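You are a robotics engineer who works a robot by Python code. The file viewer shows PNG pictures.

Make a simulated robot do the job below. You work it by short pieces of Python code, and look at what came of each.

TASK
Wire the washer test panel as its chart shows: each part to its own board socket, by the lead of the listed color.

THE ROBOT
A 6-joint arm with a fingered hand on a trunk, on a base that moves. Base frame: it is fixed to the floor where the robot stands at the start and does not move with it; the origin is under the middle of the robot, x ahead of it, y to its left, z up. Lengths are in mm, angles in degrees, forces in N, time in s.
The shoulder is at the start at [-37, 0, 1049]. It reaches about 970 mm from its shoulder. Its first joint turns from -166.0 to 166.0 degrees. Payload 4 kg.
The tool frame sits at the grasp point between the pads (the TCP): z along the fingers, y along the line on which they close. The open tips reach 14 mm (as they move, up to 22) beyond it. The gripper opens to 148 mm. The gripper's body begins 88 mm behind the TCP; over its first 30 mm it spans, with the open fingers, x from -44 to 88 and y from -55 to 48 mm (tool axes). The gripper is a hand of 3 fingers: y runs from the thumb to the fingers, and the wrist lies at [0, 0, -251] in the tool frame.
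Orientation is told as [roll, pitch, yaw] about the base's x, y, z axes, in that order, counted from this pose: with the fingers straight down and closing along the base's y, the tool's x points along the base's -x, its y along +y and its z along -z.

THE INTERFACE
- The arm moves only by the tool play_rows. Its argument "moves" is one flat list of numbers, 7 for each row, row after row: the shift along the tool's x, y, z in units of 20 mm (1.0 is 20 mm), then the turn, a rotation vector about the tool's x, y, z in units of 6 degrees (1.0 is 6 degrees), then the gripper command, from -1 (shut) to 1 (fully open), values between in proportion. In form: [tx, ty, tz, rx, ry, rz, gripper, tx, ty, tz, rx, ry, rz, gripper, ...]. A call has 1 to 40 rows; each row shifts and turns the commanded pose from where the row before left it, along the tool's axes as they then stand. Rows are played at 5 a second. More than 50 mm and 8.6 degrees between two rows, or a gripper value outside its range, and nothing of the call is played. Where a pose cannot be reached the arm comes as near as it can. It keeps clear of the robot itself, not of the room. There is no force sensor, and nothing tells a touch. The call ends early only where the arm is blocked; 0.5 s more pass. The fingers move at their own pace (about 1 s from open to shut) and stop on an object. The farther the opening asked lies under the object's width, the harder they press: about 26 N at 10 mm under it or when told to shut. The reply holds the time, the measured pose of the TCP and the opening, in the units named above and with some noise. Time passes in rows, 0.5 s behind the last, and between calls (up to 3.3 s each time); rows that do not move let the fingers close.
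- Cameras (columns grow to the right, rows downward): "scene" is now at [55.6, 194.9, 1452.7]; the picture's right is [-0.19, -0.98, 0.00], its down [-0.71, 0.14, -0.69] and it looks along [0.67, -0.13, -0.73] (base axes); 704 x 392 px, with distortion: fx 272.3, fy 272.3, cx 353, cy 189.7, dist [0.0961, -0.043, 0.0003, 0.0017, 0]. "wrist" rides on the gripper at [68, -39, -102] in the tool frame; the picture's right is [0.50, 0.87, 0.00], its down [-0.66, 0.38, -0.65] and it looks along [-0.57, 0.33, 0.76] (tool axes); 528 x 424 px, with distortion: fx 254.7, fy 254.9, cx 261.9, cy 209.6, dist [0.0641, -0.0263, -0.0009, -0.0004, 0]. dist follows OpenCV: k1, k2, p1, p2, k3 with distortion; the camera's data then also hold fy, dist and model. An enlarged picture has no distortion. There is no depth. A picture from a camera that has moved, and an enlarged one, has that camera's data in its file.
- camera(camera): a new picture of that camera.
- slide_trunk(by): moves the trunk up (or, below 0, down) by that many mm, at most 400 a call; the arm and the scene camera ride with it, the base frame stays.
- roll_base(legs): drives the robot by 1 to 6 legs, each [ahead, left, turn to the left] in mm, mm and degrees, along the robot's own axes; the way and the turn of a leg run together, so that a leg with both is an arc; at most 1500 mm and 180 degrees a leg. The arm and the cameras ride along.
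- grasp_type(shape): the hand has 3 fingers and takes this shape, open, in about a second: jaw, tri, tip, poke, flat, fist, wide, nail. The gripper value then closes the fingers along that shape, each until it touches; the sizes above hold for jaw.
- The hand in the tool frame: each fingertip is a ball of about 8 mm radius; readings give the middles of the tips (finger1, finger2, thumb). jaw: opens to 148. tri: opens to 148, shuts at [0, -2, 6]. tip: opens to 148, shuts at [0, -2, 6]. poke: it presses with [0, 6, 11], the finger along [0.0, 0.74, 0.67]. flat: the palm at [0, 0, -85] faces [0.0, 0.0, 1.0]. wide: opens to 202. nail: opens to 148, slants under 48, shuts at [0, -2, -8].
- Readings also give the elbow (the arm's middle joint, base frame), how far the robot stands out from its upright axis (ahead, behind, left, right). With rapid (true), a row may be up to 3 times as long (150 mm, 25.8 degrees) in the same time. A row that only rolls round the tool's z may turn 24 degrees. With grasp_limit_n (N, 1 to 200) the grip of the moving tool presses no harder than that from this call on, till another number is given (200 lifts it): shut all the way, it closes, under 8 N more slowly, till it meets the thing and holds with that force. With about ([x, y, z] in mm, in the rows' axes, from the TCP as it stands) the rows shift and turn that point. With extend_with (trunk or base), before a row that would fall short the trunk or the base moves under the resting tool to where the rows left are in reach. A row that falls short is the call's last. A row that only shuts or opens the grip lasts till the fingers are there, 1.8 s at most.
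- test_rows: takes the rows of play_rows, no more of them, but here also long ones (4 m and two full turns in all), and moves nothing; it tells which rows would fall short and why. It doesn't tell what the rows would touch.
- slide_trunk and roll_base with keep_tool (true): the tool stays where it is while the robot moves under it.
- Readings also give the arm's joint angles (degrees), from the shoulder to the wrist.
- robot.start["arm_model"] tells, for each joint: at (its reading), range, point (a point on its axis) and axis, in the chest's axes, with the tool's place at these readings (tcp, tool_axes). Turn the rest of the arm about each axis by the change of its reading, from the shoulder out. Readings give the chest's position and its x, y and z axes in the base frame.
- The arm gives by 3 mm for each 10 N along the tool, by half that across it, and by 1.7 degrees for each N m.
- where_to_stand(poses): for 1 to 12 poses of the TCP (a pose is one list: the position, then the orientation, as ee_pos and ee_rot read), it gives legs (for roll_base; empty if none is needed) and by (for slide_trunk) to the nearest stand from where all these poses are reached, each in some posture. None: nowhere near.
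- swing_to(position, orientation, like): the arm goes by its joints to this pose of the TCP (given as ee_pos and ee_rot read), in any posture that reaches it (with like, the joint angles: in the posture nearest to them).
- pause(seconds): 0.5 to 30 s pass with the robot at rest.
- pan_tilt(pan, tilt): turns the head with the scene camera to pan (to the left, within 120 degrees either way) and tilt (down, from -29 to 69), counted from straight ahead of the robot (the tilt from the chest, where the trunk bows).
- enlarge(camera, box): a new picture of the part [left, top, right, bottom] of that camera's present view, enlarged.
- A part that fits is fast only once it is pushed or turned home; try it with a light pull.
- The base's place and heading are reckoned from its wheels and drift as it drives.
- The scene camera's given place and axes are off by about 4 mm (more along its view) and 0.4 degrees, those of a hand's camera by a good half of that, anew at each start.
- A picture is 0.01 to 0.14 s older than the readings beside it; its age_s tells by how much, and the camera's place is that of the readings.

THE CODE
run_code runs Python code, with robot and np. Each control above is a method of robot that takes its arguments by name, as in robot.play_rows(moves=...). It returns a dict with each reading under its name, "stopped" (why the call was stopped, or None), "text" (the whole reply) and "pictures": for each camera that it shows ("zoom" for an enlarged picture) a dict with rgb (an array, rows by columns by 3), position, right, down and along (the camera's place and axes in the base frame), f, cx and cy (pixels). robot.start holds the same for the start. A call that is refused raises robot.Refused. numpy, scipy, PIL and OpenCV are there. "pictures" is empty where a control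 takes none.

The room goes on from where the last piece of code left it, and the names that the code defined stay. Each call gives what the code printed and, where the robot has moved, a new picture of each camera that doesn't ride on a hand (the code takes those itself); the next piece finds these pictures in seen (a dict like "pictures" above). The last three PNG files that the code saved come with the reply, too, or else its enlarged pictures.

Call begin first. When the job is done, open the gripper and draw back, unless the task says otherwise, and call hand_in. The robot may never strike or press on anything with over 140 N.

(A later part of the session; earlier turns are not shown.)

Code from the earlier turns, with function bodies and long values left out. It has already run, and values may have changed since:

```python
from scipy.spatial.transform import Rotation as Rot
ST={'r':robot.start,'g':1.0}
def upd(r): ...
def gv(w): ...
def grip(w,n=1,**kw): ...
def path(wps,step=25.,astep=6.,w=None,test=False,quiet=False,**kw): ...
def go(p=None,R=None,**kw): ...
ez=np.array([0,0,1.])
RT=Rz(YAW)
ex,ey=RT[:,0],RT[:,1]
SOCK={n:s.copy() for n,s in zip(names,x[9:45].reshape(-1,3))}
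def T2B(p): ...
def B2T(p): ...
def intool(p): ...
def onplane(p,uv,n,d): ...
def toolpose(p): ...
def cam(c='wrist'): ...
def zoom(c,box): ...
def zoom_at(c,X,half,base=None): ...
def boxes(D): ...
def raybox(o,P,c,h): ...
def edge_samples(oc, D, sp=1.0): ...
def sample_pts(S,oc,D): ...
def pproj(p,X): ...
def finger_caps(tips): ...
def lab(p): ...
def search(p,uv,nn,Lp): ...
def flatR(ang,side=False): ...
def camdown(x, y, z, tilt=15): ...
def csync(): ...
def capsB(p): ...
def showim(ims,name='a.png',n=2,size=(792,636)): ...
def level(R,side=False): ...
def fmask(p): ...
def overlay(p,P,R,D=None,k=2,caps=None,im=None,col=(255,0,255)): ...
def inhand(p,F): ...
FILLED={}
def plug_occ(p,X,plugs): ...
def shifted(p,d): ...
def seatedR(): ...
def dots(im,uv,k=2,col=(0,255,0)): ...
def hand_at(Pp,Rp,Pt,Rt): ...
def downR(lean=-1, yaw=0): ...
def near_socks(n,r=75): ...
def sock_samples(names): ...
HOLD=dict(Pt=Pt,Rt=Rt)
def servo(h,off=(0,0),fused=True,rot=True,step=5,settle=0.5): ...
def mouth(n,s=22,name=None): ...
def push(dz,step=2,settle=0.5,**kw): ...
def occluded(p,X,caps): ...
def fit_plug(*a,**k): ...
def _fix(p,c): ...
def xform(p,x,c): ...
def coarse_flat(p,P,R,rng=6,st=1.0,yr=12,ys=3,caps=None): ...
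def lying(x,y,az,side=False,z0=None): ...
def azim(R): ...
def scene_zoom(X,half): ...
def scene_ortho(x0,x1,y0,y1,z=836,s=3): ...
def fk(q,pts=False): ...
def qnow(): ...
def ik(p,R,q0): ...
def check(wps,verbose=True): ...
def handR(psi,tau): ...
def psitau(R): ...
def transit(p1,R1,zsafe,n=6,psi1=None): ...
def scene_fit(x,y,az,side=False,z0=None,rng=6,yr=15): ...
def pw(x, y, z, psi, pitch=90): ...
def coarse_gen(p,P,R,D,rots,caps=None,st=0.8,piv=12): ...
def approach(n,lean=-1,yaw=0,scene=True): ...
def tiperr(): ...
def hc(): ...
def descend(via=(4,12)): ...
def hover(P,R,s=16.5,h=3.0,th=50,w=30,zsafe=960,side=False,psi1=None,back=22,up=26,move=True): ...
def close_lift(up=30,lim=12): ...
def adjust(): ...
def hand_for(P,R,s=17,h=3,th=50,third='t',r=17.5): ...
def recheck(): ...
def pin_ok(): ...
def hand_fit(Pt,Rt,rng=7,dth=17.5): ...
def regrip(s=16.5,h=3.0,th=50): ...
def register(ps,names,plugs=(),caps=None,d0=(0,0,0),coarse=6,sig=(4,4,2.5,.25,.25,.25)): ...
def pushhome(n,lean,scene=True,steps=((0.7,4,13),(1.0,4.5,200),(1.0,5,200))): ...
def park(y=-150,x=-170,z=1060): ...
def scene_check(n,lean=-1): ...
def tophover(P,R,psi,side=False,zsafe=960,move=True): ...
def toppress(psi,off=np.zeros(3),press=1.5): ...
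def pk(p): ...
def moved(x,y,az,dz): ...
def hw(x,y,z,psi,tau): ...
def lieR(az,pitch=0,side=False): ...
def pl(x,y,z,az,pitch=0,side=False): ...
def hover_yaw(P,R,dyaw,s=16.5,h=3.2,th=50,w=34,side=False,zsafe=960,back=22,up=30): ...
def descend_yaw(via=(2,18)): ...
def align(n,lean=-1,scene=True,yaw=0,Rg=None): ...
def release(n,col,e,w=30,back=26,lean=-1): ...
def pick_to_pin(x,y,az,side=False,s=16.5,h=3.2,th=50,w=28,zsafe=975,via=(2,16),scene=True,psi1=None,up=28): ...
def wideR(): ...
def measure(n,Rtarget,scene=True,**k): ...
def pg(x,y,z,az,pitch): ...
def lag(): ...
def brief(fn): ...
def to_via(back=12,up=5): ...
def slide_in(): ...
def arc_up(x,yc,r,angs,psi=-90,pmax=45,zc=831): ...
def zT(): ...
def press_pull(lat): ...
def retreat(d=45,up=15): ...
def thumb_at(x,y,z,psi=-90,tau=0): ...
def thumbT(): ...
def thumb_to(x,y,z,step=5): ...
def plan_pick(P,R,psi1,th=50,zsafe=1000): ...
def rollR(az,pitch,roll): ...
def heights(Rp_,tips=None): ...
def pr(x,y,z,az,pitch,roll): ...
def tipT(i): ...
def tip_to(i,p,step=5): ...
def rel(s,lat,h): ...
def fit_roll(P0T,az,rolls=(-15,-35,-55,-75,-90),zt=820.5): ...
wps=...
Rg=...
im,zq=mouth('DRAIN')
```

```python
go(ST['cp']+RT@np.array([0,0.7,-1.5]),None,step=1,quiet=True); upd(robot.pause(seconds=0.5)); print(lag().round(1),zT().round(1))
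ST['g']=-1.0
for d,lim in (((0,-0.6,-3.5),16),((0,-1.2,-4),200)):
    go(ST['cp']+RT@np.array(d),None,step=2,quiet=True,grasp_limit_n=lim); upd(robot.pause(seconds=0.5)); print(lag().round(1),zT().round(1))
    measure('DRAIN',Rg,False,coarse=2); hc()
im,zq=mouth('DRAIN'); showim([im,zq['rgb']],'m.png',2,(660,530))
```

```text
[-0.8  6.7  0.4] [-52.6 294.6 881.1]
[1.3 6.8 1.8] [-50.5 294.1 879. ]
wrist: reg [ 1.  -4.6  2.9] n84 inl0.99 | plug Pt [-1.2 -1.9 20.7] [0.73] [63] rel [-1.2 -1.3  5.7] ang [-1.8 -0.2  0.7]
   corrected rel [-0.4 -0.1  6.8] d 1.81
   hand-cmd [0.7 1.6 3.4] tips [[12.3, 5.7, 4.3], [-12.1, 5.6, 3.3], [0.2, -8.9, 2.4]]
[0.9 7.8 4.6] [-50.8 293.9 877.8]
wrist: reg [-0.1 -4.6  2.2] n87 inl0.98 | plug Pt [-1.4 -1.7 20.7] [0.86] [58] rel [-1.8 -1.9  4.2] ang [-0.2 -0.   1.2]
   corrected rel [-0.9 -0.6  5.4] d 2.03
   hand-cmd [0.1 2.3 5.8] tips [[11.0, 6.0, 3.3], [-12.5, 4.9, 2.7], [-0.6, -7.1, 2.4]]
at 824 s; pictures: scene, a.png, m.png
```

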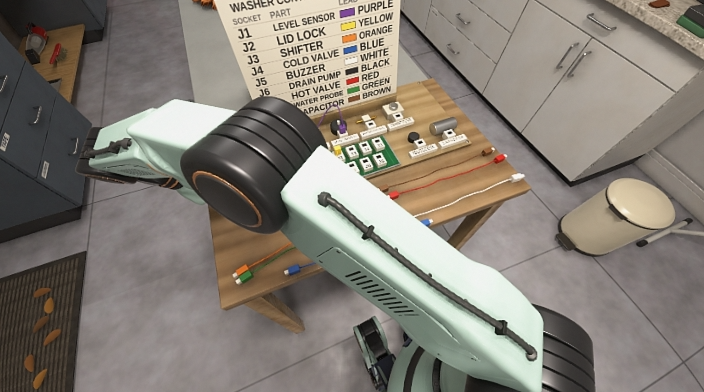

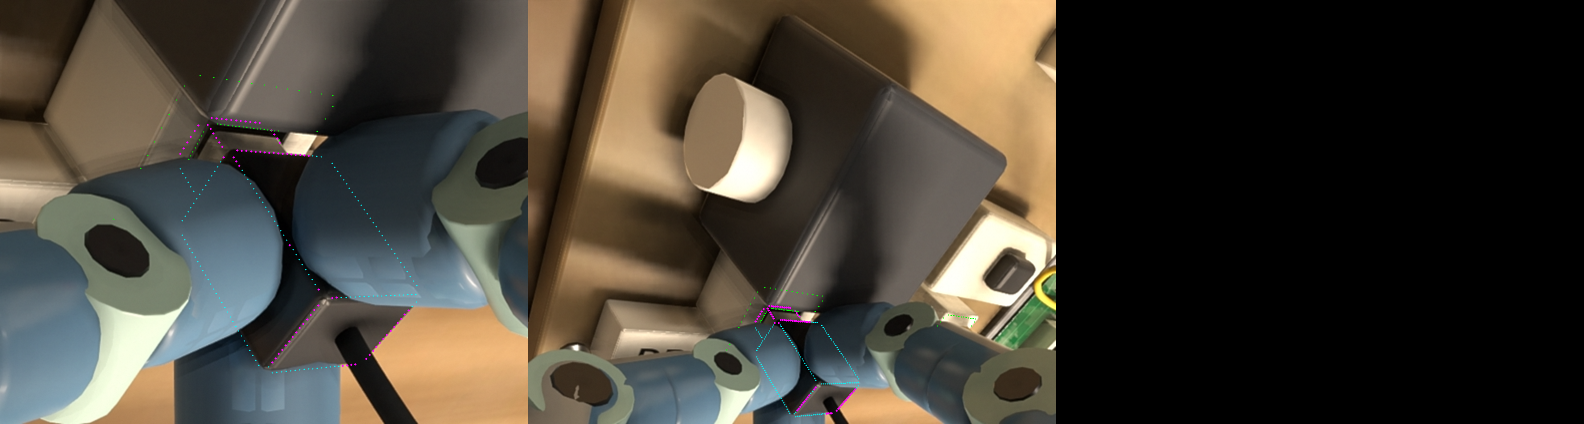

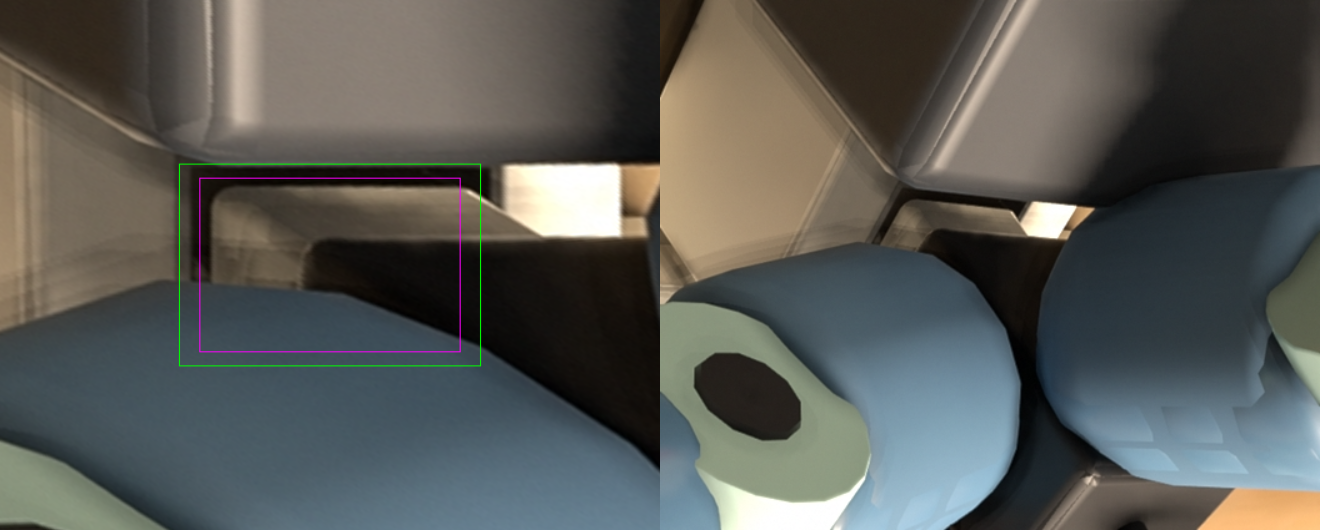

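```python
for d in ((-0.3,-1.0,-3.5),):
    go(ST['cp']+RT@np.array(d),None,step=1.8,quiet=True); upd(robot.pause(seconds=0.5)); print(lag().round(1),zT().round(1))
    measure('DRAIN',Rg,False,coarse=2); e=hc()
im,zq=mouth('DRAIN'); showim([im,zq['rgb']],'m.png',2,(660,530))
```

```text
[1.  8.7 7.6] [-51.  293.8 877.3]
wrist: reg [ 0.7 -4.8  2.6] n90 inl0.96 | plug Pt [-1.5 -1.5 20.7] [0.88] [58] rel [-2.1 -2.1  3.9] ang [ 0.2 -0.9  1.6]
   corrected rel [-1.1 -0.6  5.2] d 2.26
   hand-cmd [0.2 3.3 8.9] tips [[10.8, 6.1, 2.7], [-12.5, 4.9, 2.7], [0.3, -7.2, 1.4]]
at 825 s; pictures: scene, a.png, m.png
```

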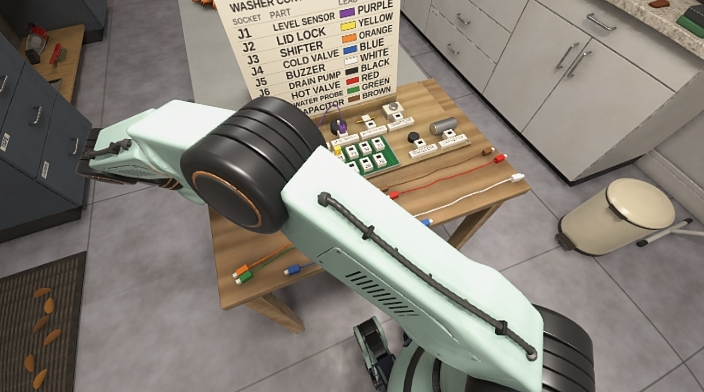

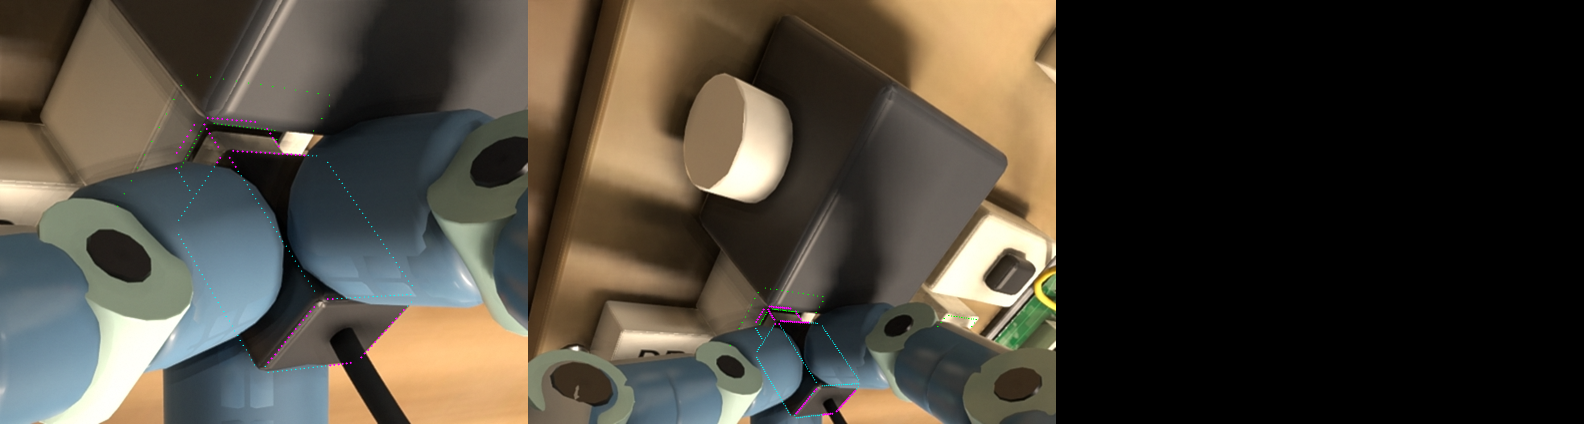

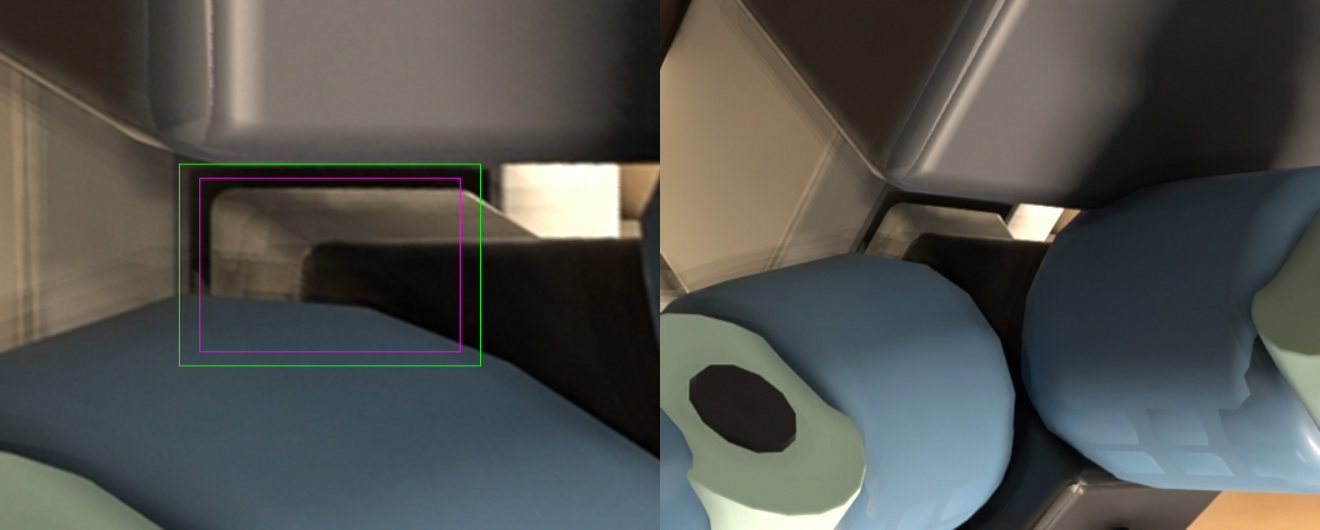

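```python
go(ST['cp']+RT@np.array([0.3,1.7,6.0]),None,step=3,quiet=True); upd(robot.pause(seconds=0.5)); print(zT().round(1))
measure('DRAIN',Rg,False,coarse=2,show=False); e=hc()
go(ST['cp']+RT@np.array([0,0,1.0]),None,step=1,quiet=True,grasp_limit_n=2); upd(robot.pause(seconds=1.0)); print(zT().round(1))
measure('DRAIN',Rg,False,coarse=2,show=False); e=hc()
go(ST['cp']+RT@np.array([-0.2,0,2.5]),None,step=1,quiet=True); upd(robot.pause(seconds=0.5)); print(zT().round(1))
measure('DRAIN',Rg,False,coarse=2); e=hc()
im,zq=mouth('DRAIN'); showim([im,zq['rgb']],'m.png',2,(660,530))
```

```text
[-51.  293.8 877.7]
wrist: reg [ 0.9 -5.   2.7] n90 inl0.96 | plug Pt [-1.5 -1.7 21.1] [0.87] [55] rel [-2.2 -2.4  3.6] ang [-0.1 -0.7  1.6]
   corrected rel [-1.2 -1.   4.9] d 2.19
   hand-cmd [-0.2  1.3  3.1] tips [[12.0, 5.5, 2.6], [-12.0, 4.4, 2.7], [0.3, -7.2, 1.4]]
[-51.7 293.4 878.4]
wrist: reg [ 1.5 -5.3  3.5] n76 inl0.75 | plug Pt [-1.3 -1.5 22. ] [0.69] [102] rel [-1.7 -3.   4.3] ang [ 0.6 -1.7  1.8]
   corrected rel [-0.8 -1.6  5.5] d 1.95
   hand-cmd [0.2 1.4 3.4] tips [[12.3, 6.3, 4.6], [-14.5, 6.4, 4.4], [0.4, -14.8, 4.8]]
[-51.8 292.9 878.6]
wrist: reg [ 1.4 -5.6  3. ] n76 inl0.97 | plug Pt [-1.2 -2.  22. ] [0.76] [104] rel [-2.1 -2.7  3.9] ang [ 1.6 -1.   1.7]
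   corrected rel [-1.3 -1.5  4.9] d 1.74
   hand-cmd [-0.1  1.4  0.7] tips [[13.5, 7.1, 4.0], [-14.5, 6.4, 4.4], [0.4, -14.8, 4.8]]
at 834 s; pictures: scene, a.png, m.png
```

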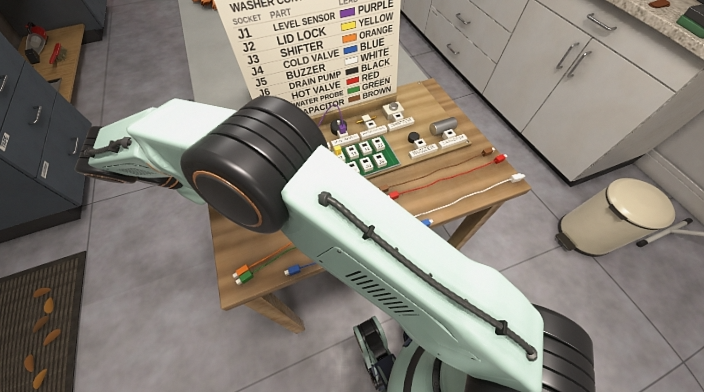

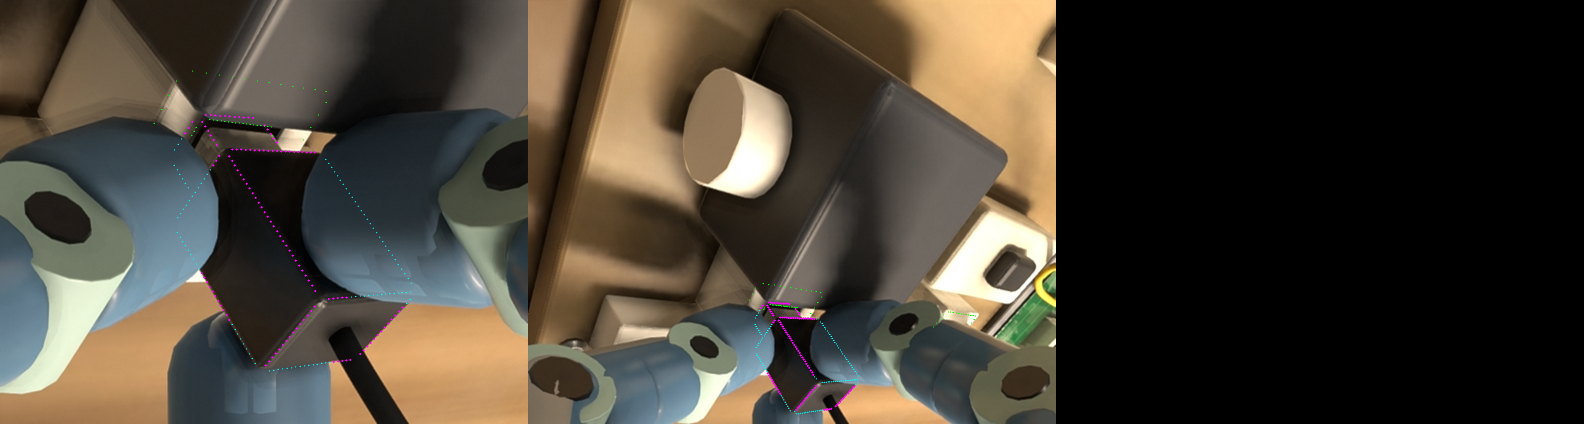

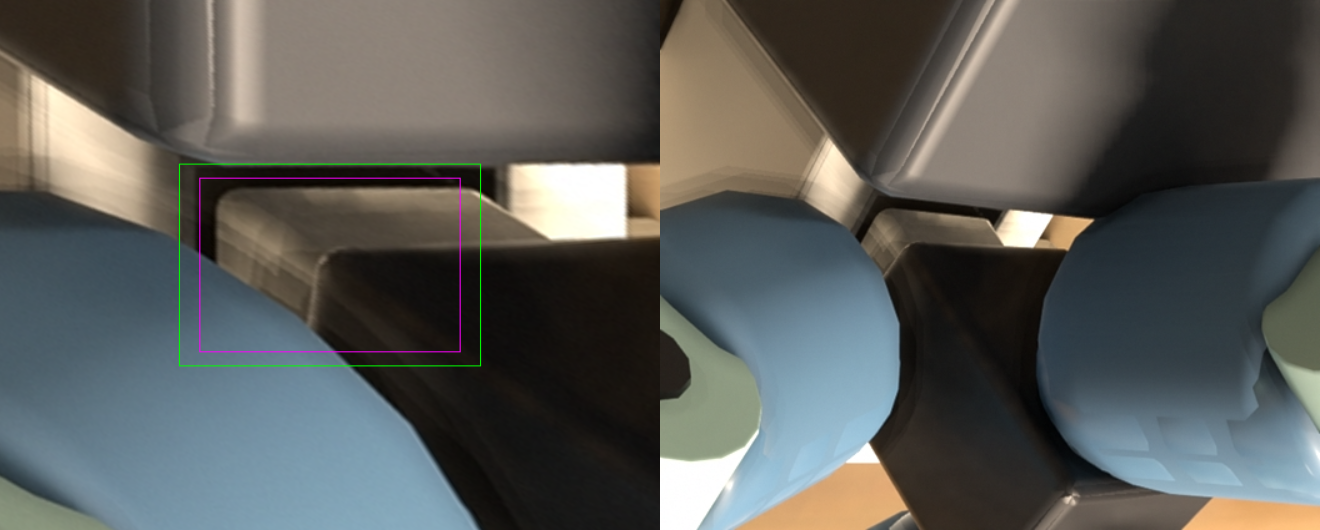

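```python
for i in range(2):
    go(ST['cp']+RT@np.array([-0.2,0,2.5]),None,step=1,quiet=True); upd(robot.pause(seconds=0.5)); print(zT().round(1))
    Pt0=HOLD['Pt'].copy()
    measure('DRAIN',Rg,False,coarse=2); e=hc()
im,zq=mouth('DRAIN'); showim([im,zq['rgb']],'m.png',2,(660,530))
```

```text
[-52.4 291.6 879.7]
wrist: reg [ 0.8 -5.4  3.3] n76 inl0.93 | plug Pt [-0.9 -3.1 23.1] [0.74] [104] rel [-2.1 -2.5  4. ] ang [ 3.1 -0.5  2.1]
   corrected rel [-1.5 -1.6  4.8] d 1.4
   hand-cmd [-0.3  1.2 -0.2] tips [[13.9, 6.5, 5.2], [-14.5, 6.4, 4.4], [0.4, -14.8, 4.8]]
[-53.  292.  883.7]
wrist: reg [ 0.8 -3.9  2.5] n77 inl0.97 | plug Pt [-1.  -3.8 23.6] [0.32] [108] rel [-2.2 -2.1  6.8] ang [ 4.5 -0.3  1.8]
   corrected rel [-1.5 -1.1  7.7] d 1.5
   hand-cmd [-0.1  1.2  0.9] tips [[13.6, 7.2, 4.6], [-14.5, 6.4, 4.4], [0.4, -14.8, 4.8]]
at 844 s; pictures: scene, a.png, m.png
```

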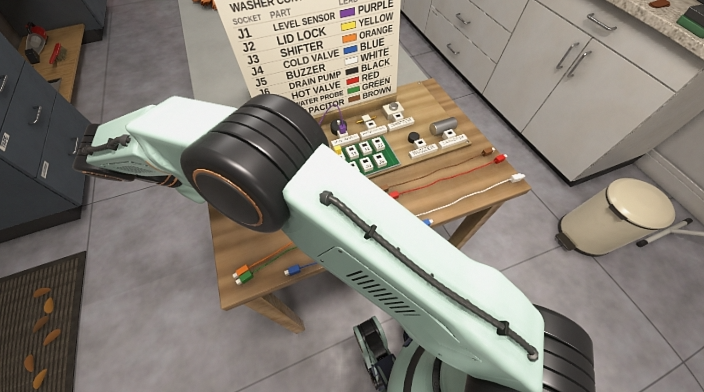

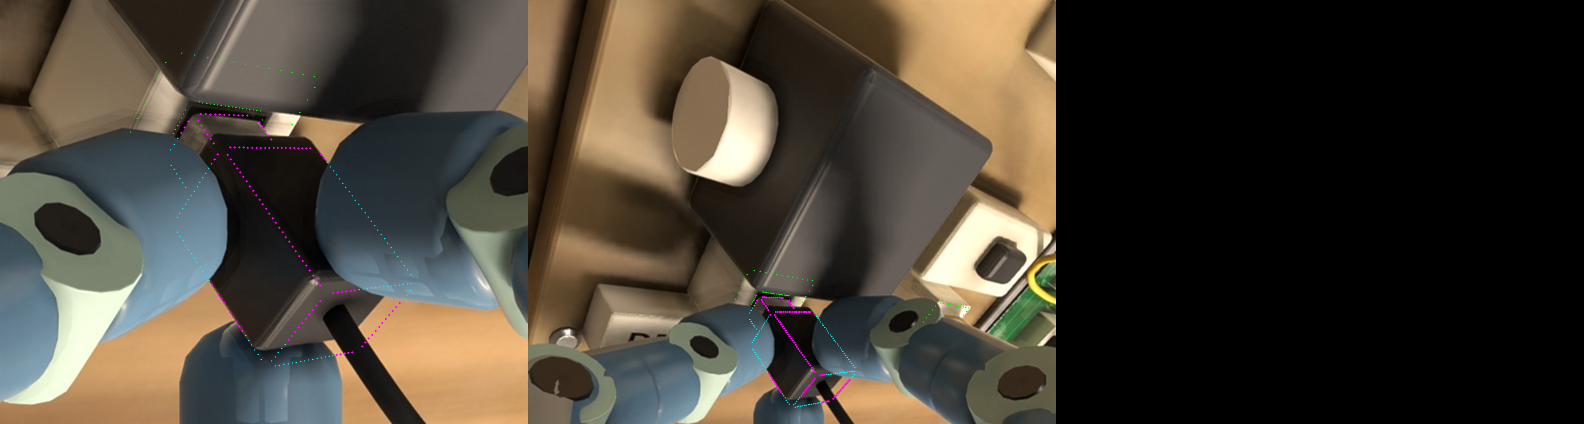

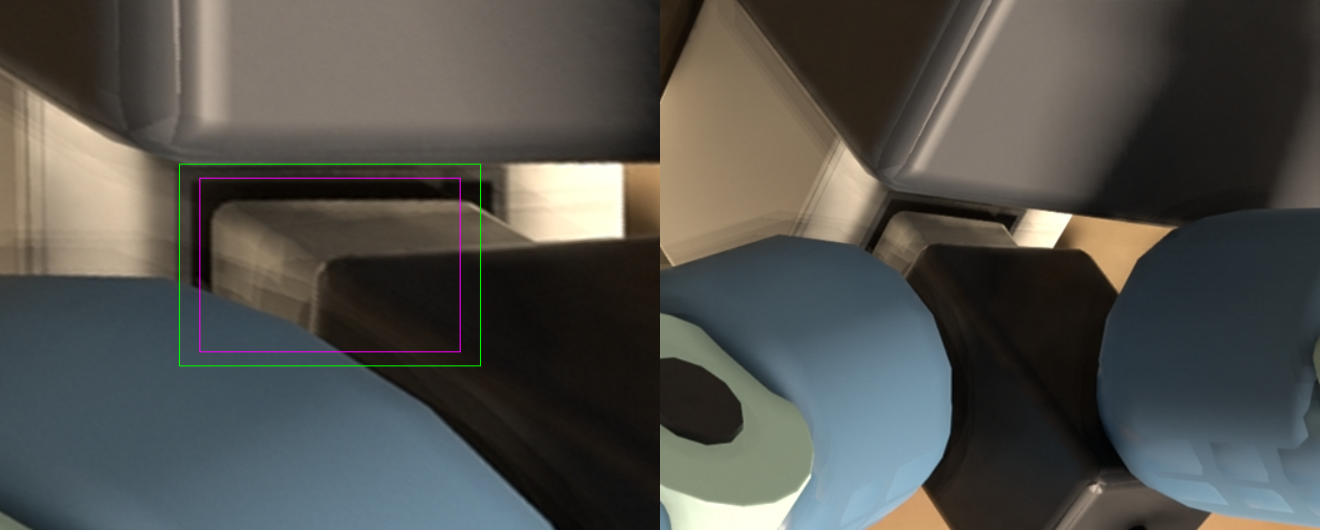

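```python
HOLD['Pt']=HOLD['Pt']+HOLD['Rt'][:,0]*3.0
measure('DRAIN',Rg,False,coarse=2); e=hc()
tp=np.array(ST['r']['fingertips']); print('tips in plug',((tp-HOLD['Pt'])@HOLD['Rt']).round(1))
```

```text
wrist: reg [ 0.8 -3.8  2.5] n78 inl0.91 | plug Pt [-1.2 -5.  25.6] [0.67] [102] rel [-2.2 -2.1  4.5] ang [3.7 0.6 2. ]
   corrected rel [-1.5 -1.   5.5] d 1.71
   hand-cmd [-0.1  1.3  0.9] tips [[13.6, 7.2, 4.6], [-14.5, 6.4, 4.4], [0.4, -14.8, 4.8]]
tips in plug [[-23.8 -15.3   2.1]
 [-24.   12.7   4.2]
 [-10.7  -2.7  20.2]]
at 847 s; pictures: a.png
```

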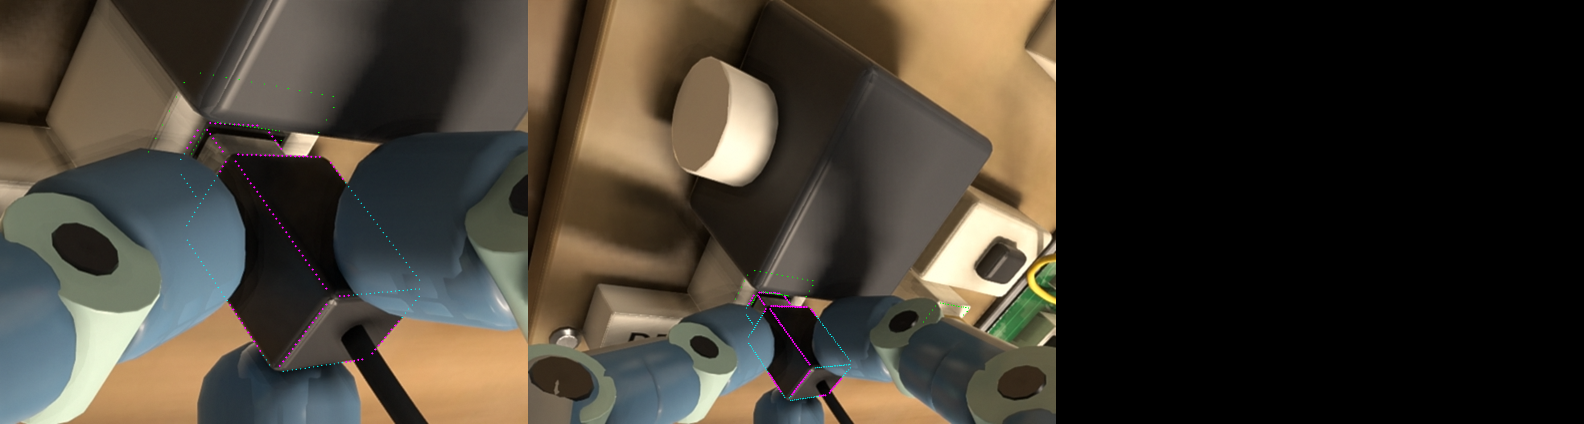

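```python
go(ST['cp']+RT@np.array([1.2,0.8,1.0]),None,step=1,quiet=True); HOLD['Pt']=HOLD['Pt']+HOLD['Rt'][:,0]*1.0
r=grip(10,5,grasp_limit_n=10); print(r['fingertips'], zT().round(1))
measure('DRAIN',Rg,False,coarse=2,show=False); e=hc()
go(ST['cp']+RT@np.array([0.3,-0.6,-4.0]),None,step=1.5,quiet=True); upd(robot.pause(seconds=0.5)); print(zT().round(1))
measure('DRAIN',Rg,False,coarse=2); e=hc()
tp=np.array(ST['r']['fingertips']); print('tips in plug',((tp-HOLD['Pt'])@HOLD['Rt']).round(1))
im,zq=mouth('DRAIN'); showim([im,zq['rgb']],'m.png',2,(660,530))
```

```text
[[12.3, 4.6, 3.7], [-11.6, 3.8, 4.6], [-0.1, -10.1, 3.0]] [-51.2 293.4 885.1]
wrist: reg [-0.2 -4.4  3.4] n90 inl0.94 | plug Pt [-1.5 -5.8 24.7] [0.8] [60] rel [-1.3 -0.7  5.1] ang [-1.1  0.9  1.7]
   corrected rel [-0.4  0.7  6.5] d 2.19
   hand-cmd [-0.1  0.8  0.3] tips [[12.3, 4.6, 3.7], [-11.6, 3.8, 4.6], [-0.1, -10.1, 3.0]]
[-51.4 293.4 883. ]
wrist: reg [-0.3 -5.6  3.2] n91 inl0.97 | plug Pt [-1.5 -4.8 24. ] [0.78] [63] rel [-1.5 -1.1  4.9] ang [-0.1  1.   1.9]
   corrected rel [-0.5  0.4  6.2] d 2.17
   hand-cmd [-0.5  1.4  3. ] tips [[11.7, 5.4, 4.8], [-12.1, 5.0, 4.6], [-0.1, -10.1, 3.0]]
tips in plug [[-21.5 -13.5   1.3]
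 [-21.7  10.2   2.9]
 [-14.7  -2.3  15.8]]
at 853 s; pictures: scene, a.png, m.png
```

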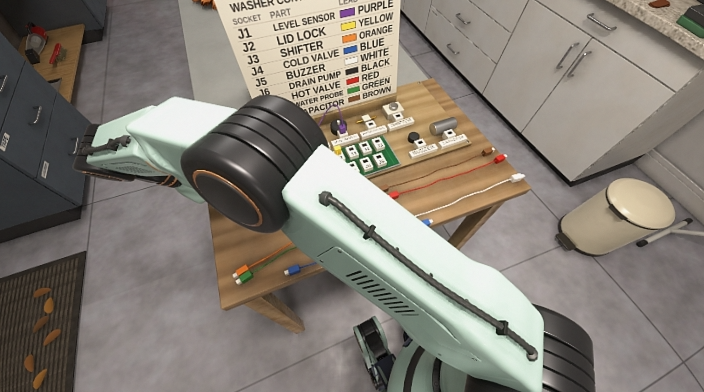

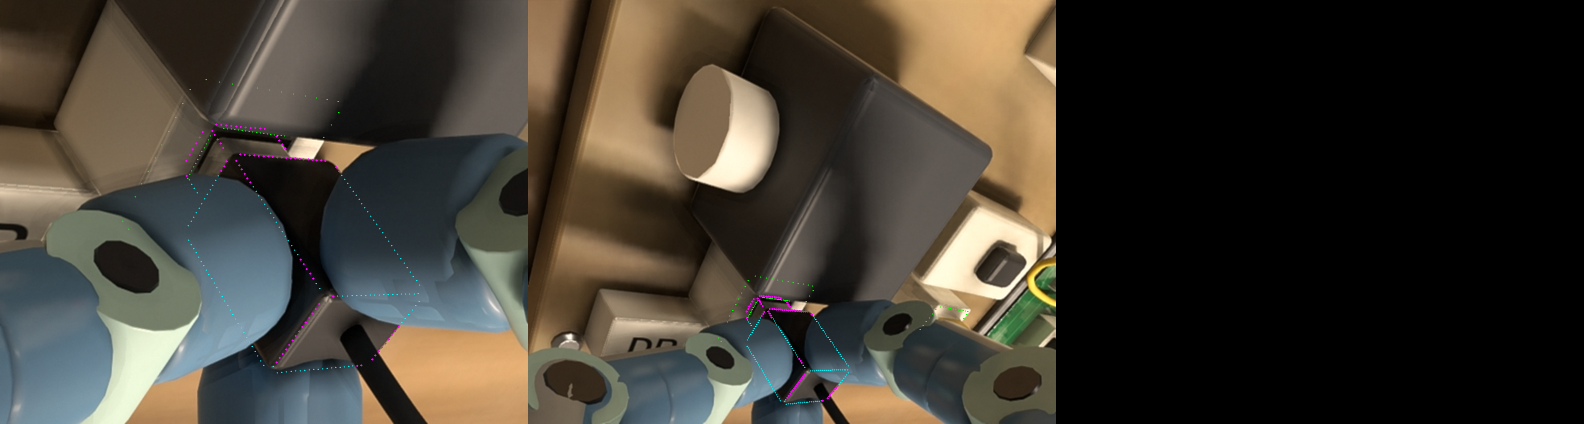

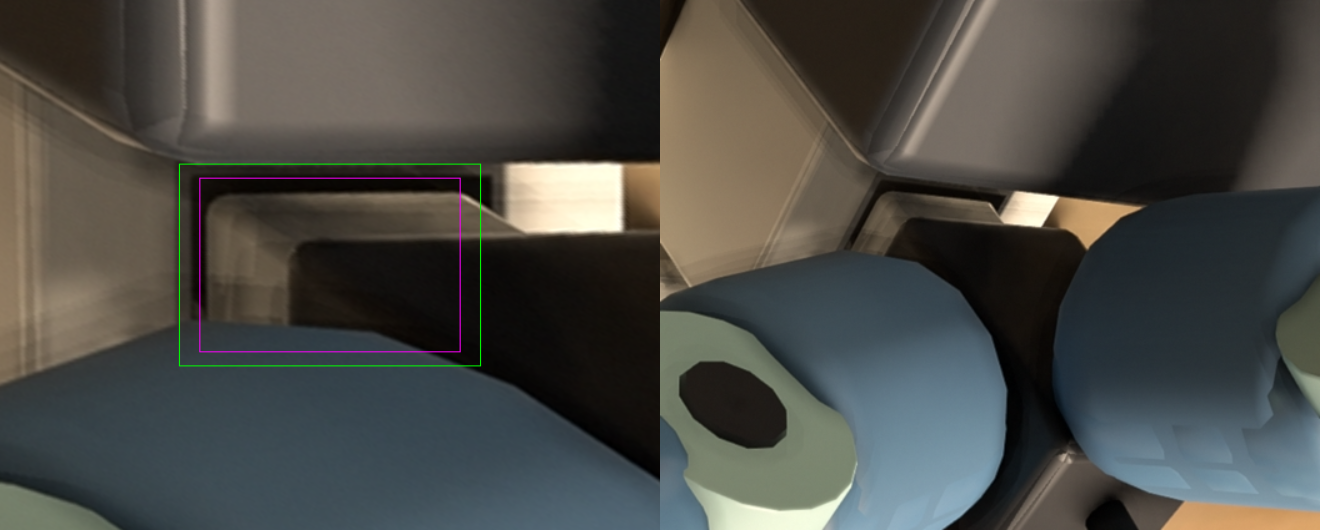

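```python
ST['g']=-1.0
for d in ((0.2,-0.8,-3.5),(0.2,-0.8,-3.0)):
    go(ST['cp']+RT@np.array(d),None,step=1.5,quiet=True,grasp_limit_n=200); upd(robot.pause(seconds=0.5)); print(zT().round(1))
    measure('DRAIN',Rg,False,coarse=2); e=hc()
    tp=np.array(ST['r']['fingertips']); print('tips in plug',((tp-HOLD['Pt'])@HOLD['Rt']).round(1).tolist())
im,zq=mouth('DRAIN'); showim([im,zq['rgb']],'m.png',2,(660,530))
```

```text
[-49.6 293.6 879. ]
wrist: reg [ 0.  -3.6  2.6] n49 inl0.92 | plug Pt [-1.4 -6.  23.7] [0.62] [56] rel [-1.3  0.9  3.1] ang [3.7 2.2 2.6]
   corrected rel [-0.3  2.2  4.3] d 2.08
   hand-cmd [-0.6  3.1  5. ] tips [[11.7, 5.4, 4.8], [-12.1, 5.0, 4.6], [0.1, -7.5, 0.6]]
tips in plug [[-22.1, -13.0, 1.6], [-21.8, 10.7, 3.3], [-17.6, -2.1, 15.0]]
[-51.5 293.5 878.2]
wrist: reg [ 1.1 -4.6  2.6] n37 inl1.00 | plug Pt [-1.5 -4.5 23.7] [0.69] [49] rel [-1.2 -0.1  2. ] ang [ 1.   1.8 -0.1]
   corrected rel [-0.2  1.4  3.4] d 2.25
   hand-cmd [-0.6  4.1  6.1] tips [[12.2, 5.3, 4.3], [-11.8, 3.9, 2.9], [0.1, -7.5, 0.6]]
tips in plug [[-21.6, -13.7, 2.5], [-21.9, 10.3, 4.8], [-17.4, -1.8, 15.3]]
at 856 s; pictures: scene, a.png, m.png
```

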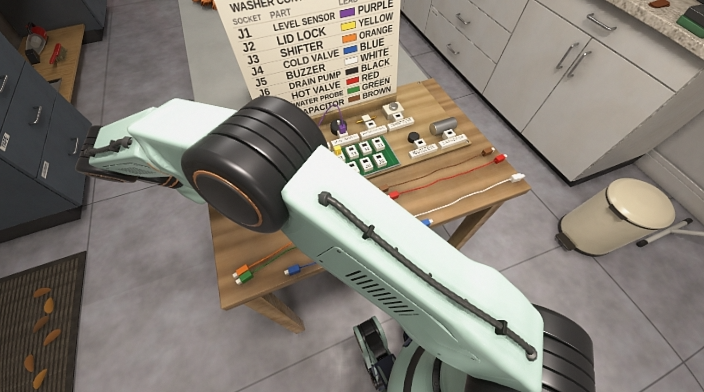

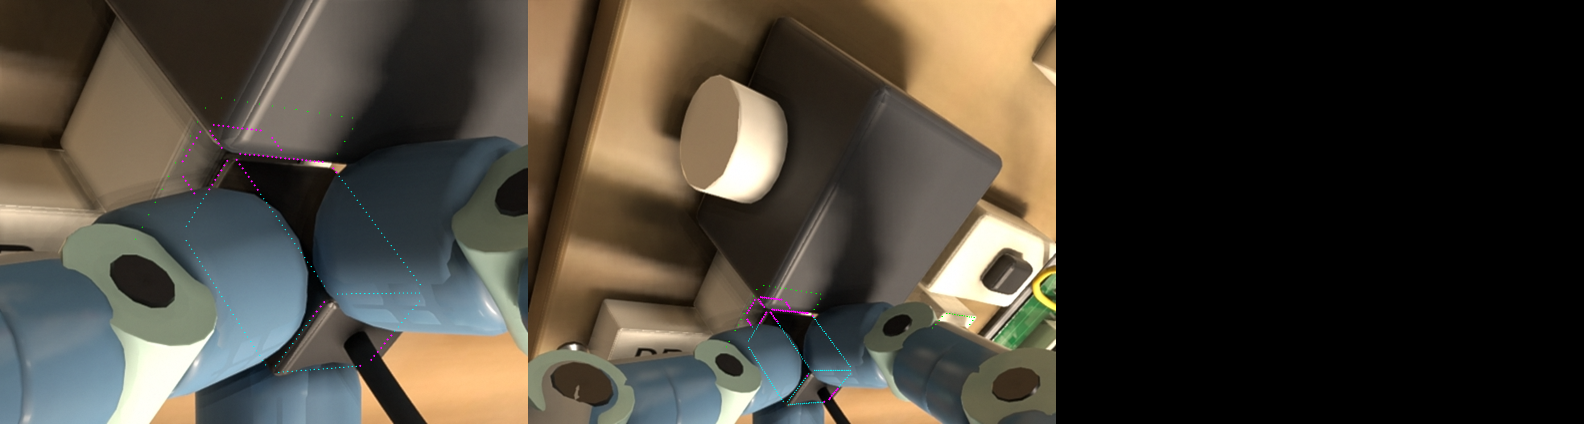

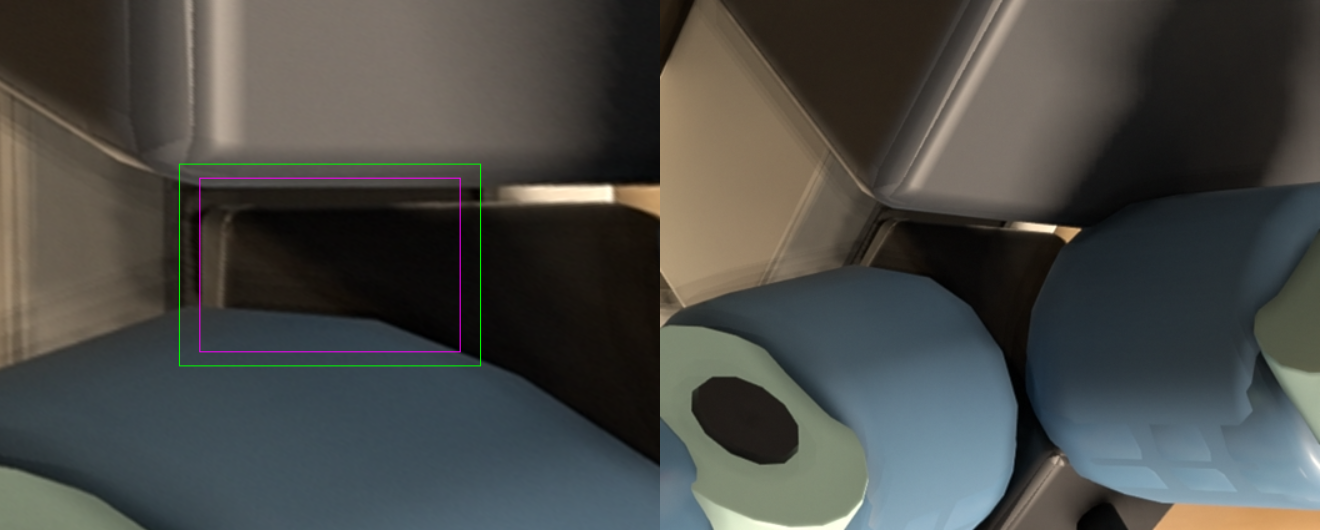

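```python
go(ST['cp']+RT@np.array([-0.3,2.6,5.2]),None,step=3,quiet=True); upd(robot.pause(seconds=0.5)); print(zT().round(1))
go(ST['cp']+RT@np.array([0,0,0.5]),None,step=1,quiet=True,grasp_limit_n=2); upd(robot.pause(seconds=1.0)); z0=zT(); print(z0.round(1))
go(ST['cp']+RT@np.array([0,-0.5,6.0]),None,step=1.2,quiet=True); upd(robot.pause(seconds=0.5)); z1=zT(); print(z1.round(1))
HOLD['Pt']=HOLD['Pt']+HOLD['Rt'][:,0]*(z1[2]-z0[2]+1.0)
r=grip(12,5,grasp_limit_n=10); print(r['fingertips'], zT().round(1))
measure('DRAIN',Rg,False,coarse=2); e=hc()
tp=np.array(ST['r']['fingertips']); print('tips in plug',((tp-HOLD['Pt'])@HOLD['Rt']).round(1).tolist())
```

```text
[-51.4 294.  878.7]
[-51.3 295.2 879.5]
[-50.3 294.1 884.7]
[[11.0, 5.8, 3.6], [-12.2, 5.8, 5.6], [-0.2, -11.3, 4.4]] [-50.3 294.1 884.9]
wrist: reg [ 0.6 -4.7  2.2] n30 inl1.00 | plug Pt [-1.6 -8.  29. ] [0.59] [83] rel [-1.2 -0.3  2.6] ang [-1.3  2.4 -2.2]
   corrected rel [-0.2  1.2  4. ] d 2.26
   hand-cmd [-0.5  1.8  1.5] tips [[11.0, 5.8, 3.6], [-12.2, 5.8, 5.6], [-0.2, -11.3, 4.4]]
tips in plug [[-29.1, -12.2, 1.8], [-27.1, 10.9, 0.3], [-19.3, -0.8, 15.7]]
at 862 s; pictures: scene, a.png
```

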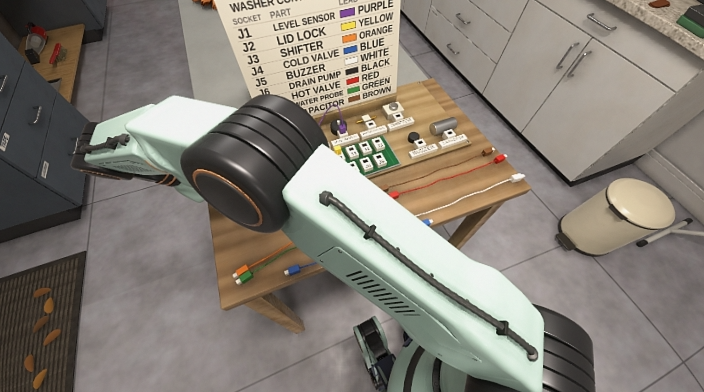

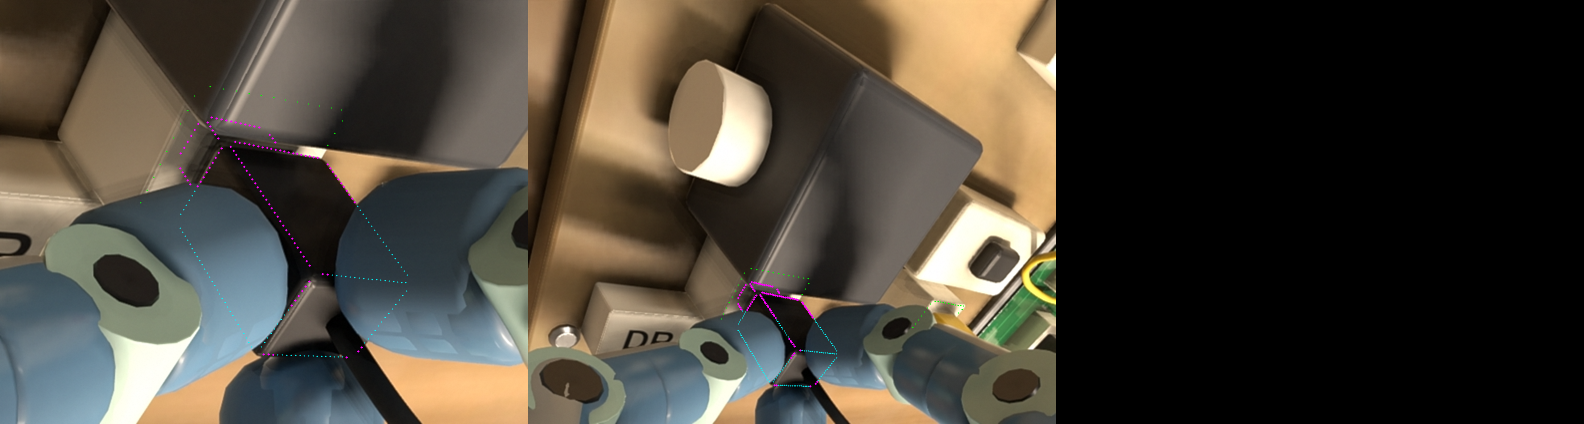

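```python
ST['g']=gv(6)
for d in ((0.2,-0.8,-4.0),(0.2,-0.8,-3.5),(0,-0.6,-3.0)):
    go(ST['cp']+RT@np.array(d),None,step=1.5,quiet=True,grasp_limit_n=20); upd(robot.pause(seconds=0.5)); print(zT().round(1))
    measure('DRAIN',Rg,False,coarse=2); e=hc()
    tp=np.array(ST['r']['fingertips']); print('tips in plug',((tp-HOLD['Pt'])@HOLD['Rt']).round(1).tolist())
im,zq=mouth('DRAIN'); showim([im,zq['rgb']],'m.png',2,(660,530))
```

```text
[-50.7 293.2 883.6]
wrist: reg [ 0.5 -4.6  2.7] n33 inl1.00 | plug Pt [-2.  -7.6 27.8] [0.69] [78] rel [-1.4 -0.3  2.2] ang [-1.3  5.4  1.2]
   corrected rel [-0.2  1.6  4. ] d 2.96
   hand-cmd [-0.5  2.2  3.8] tips [[12.1, 7.5, 3.9], [-10.8, 7.0, 5.3], [0.2, -10.9, 3.5]]
tips in plug [[-29.1, -12.2, -0.8], [-26.2, 10.5, -0.2], [-19.1, -1.6, 15.5]]
[-50.1 293.6 881.3]
wrist: reg [-0.6 -3.2  3. ] n35 inl1.00 | plug Pt [-2.1 -7.7 27.3] [0.57] [79] rel [-1.   0.4  0.3] ang [ 1.5  5.5 -1.2]
   corrected rel [0.3 2.4 2.2] d 3.04
   hand-cmd [-0.3  3.4  5. ] tips [[12.2, 7.4, 5.2], [-11.0, 6.6, 4.2], [0.2, -10.9, 3.5]]
tips in plug [[-27.7, -12.4, 0.2], [-26.5, 10.8, 1.2], [-18.0, -0.9, 16.1]]
[-49.6 292.4 879.6]
wrist: reg [ 0.8 -2.9  3. ] n41 inl1.00 | plug Pt [-2.3 -7.5 25.9] [0.56] [48] rel [-0.7  1.3 -0.5] ang [ 2.7  4.9 -0.9]
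   corrected rel [0.8 3.5 1.5] d 3.34
   hand-cmd [0.2 4.4 5.9] tips [[11.9, 7.0, 4.4], [-11.8, 6.4, 5.3], [0.1, -10.1, 3.4]]
tips in plug [[-26.7, -12.6, 0.9], [-24.2, 11.0, 0.7], [-16.8, -1.3, 15.3]]
at 867 s; pictures: scene, a.png, m.png
```

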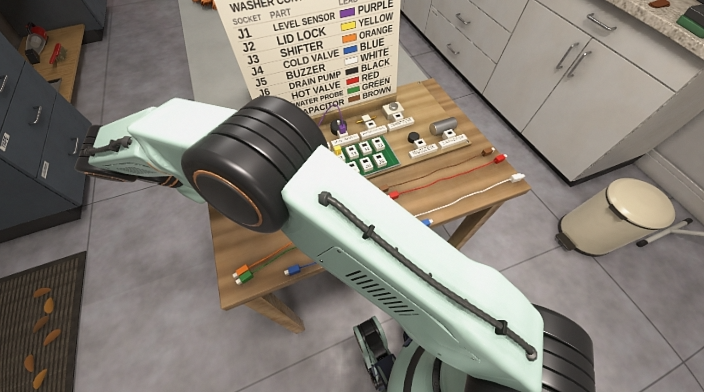

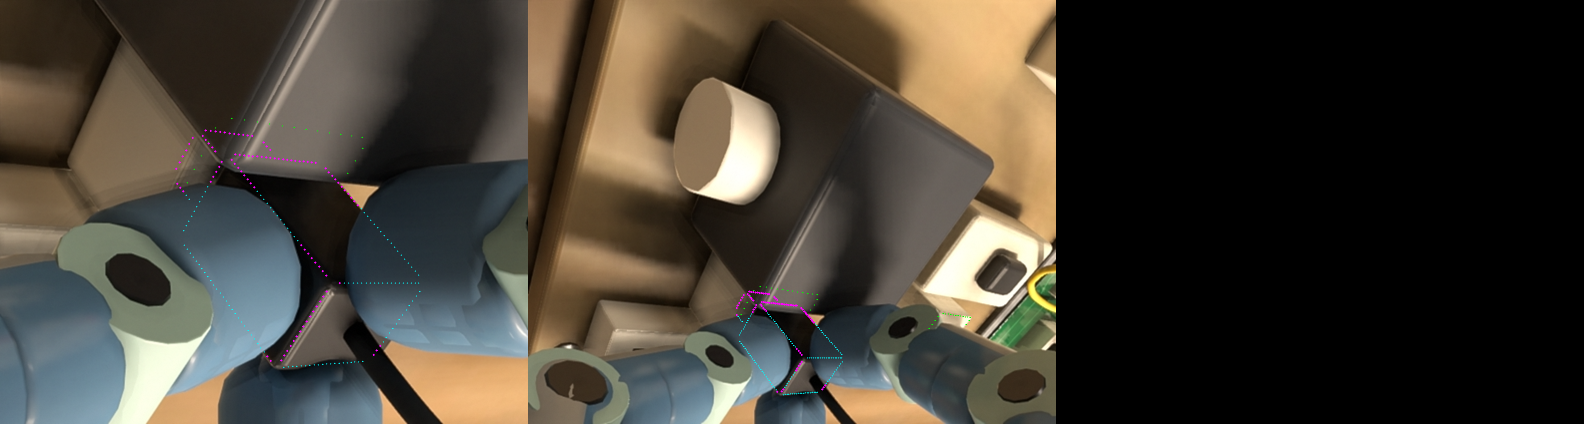

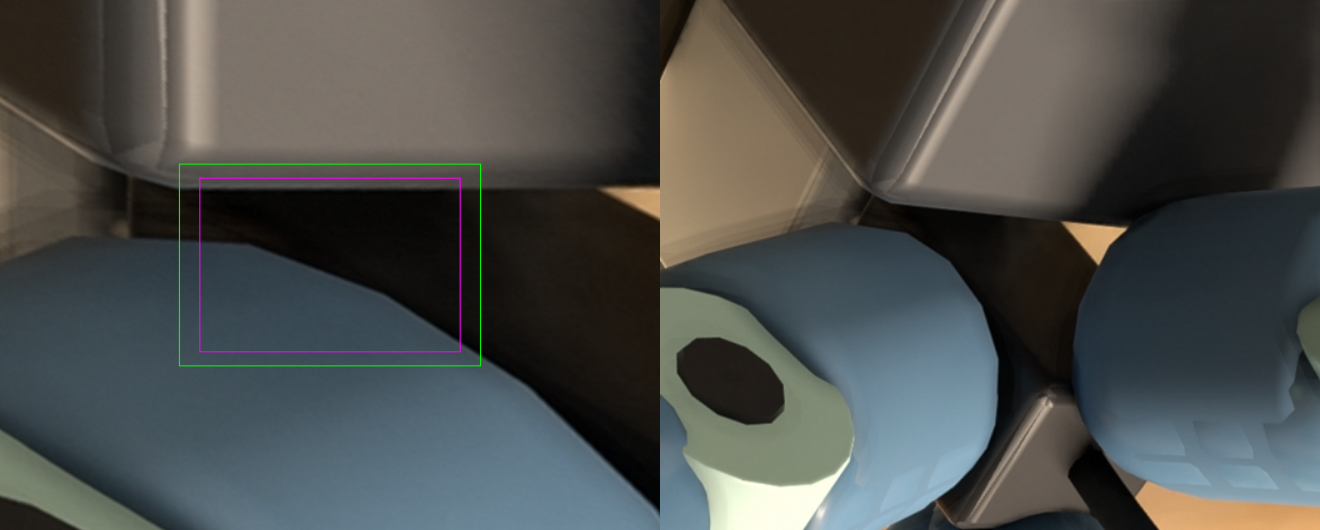

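```python
go(ST['cp']+RT@np.array([0,3.0,5.5]),None,step=3,quiet=True)
go(ST['cp']+2*ez,None,step=2,quiet=True); grip(30,4)
go(ST['cp']-26*ST['cR'][:,2],None,step=6,quiet=True); upd(robot.pause(seconds=0.5))
FILLED['DRAIN']='black'; ST['sock']=None
zw=zoom_at('wrist',SOCK['DRAIN']+10*ez,60)
retreat(40,30)
psi,tau=psitau(ST['cR']); pT=B2T(ST['cp']); path([hw(pT[0]-30,pT[1],1020,psi,0)],step=25,astep=8,quiet=True)
park(y=-60)
im=scene_check('DRAIN',1)
z=scene_zoom(T2B([-50,170,880]),130)
showim([zw['rgb'],im,z['rgb']],'a.png',2,(704,420))
```

```text
seated DRAIN [-0.   0.3 -0. ] ang [ 0.9 -0.1 -2.2] [0.56]
at 880 s; pictures: scene, a.png
```

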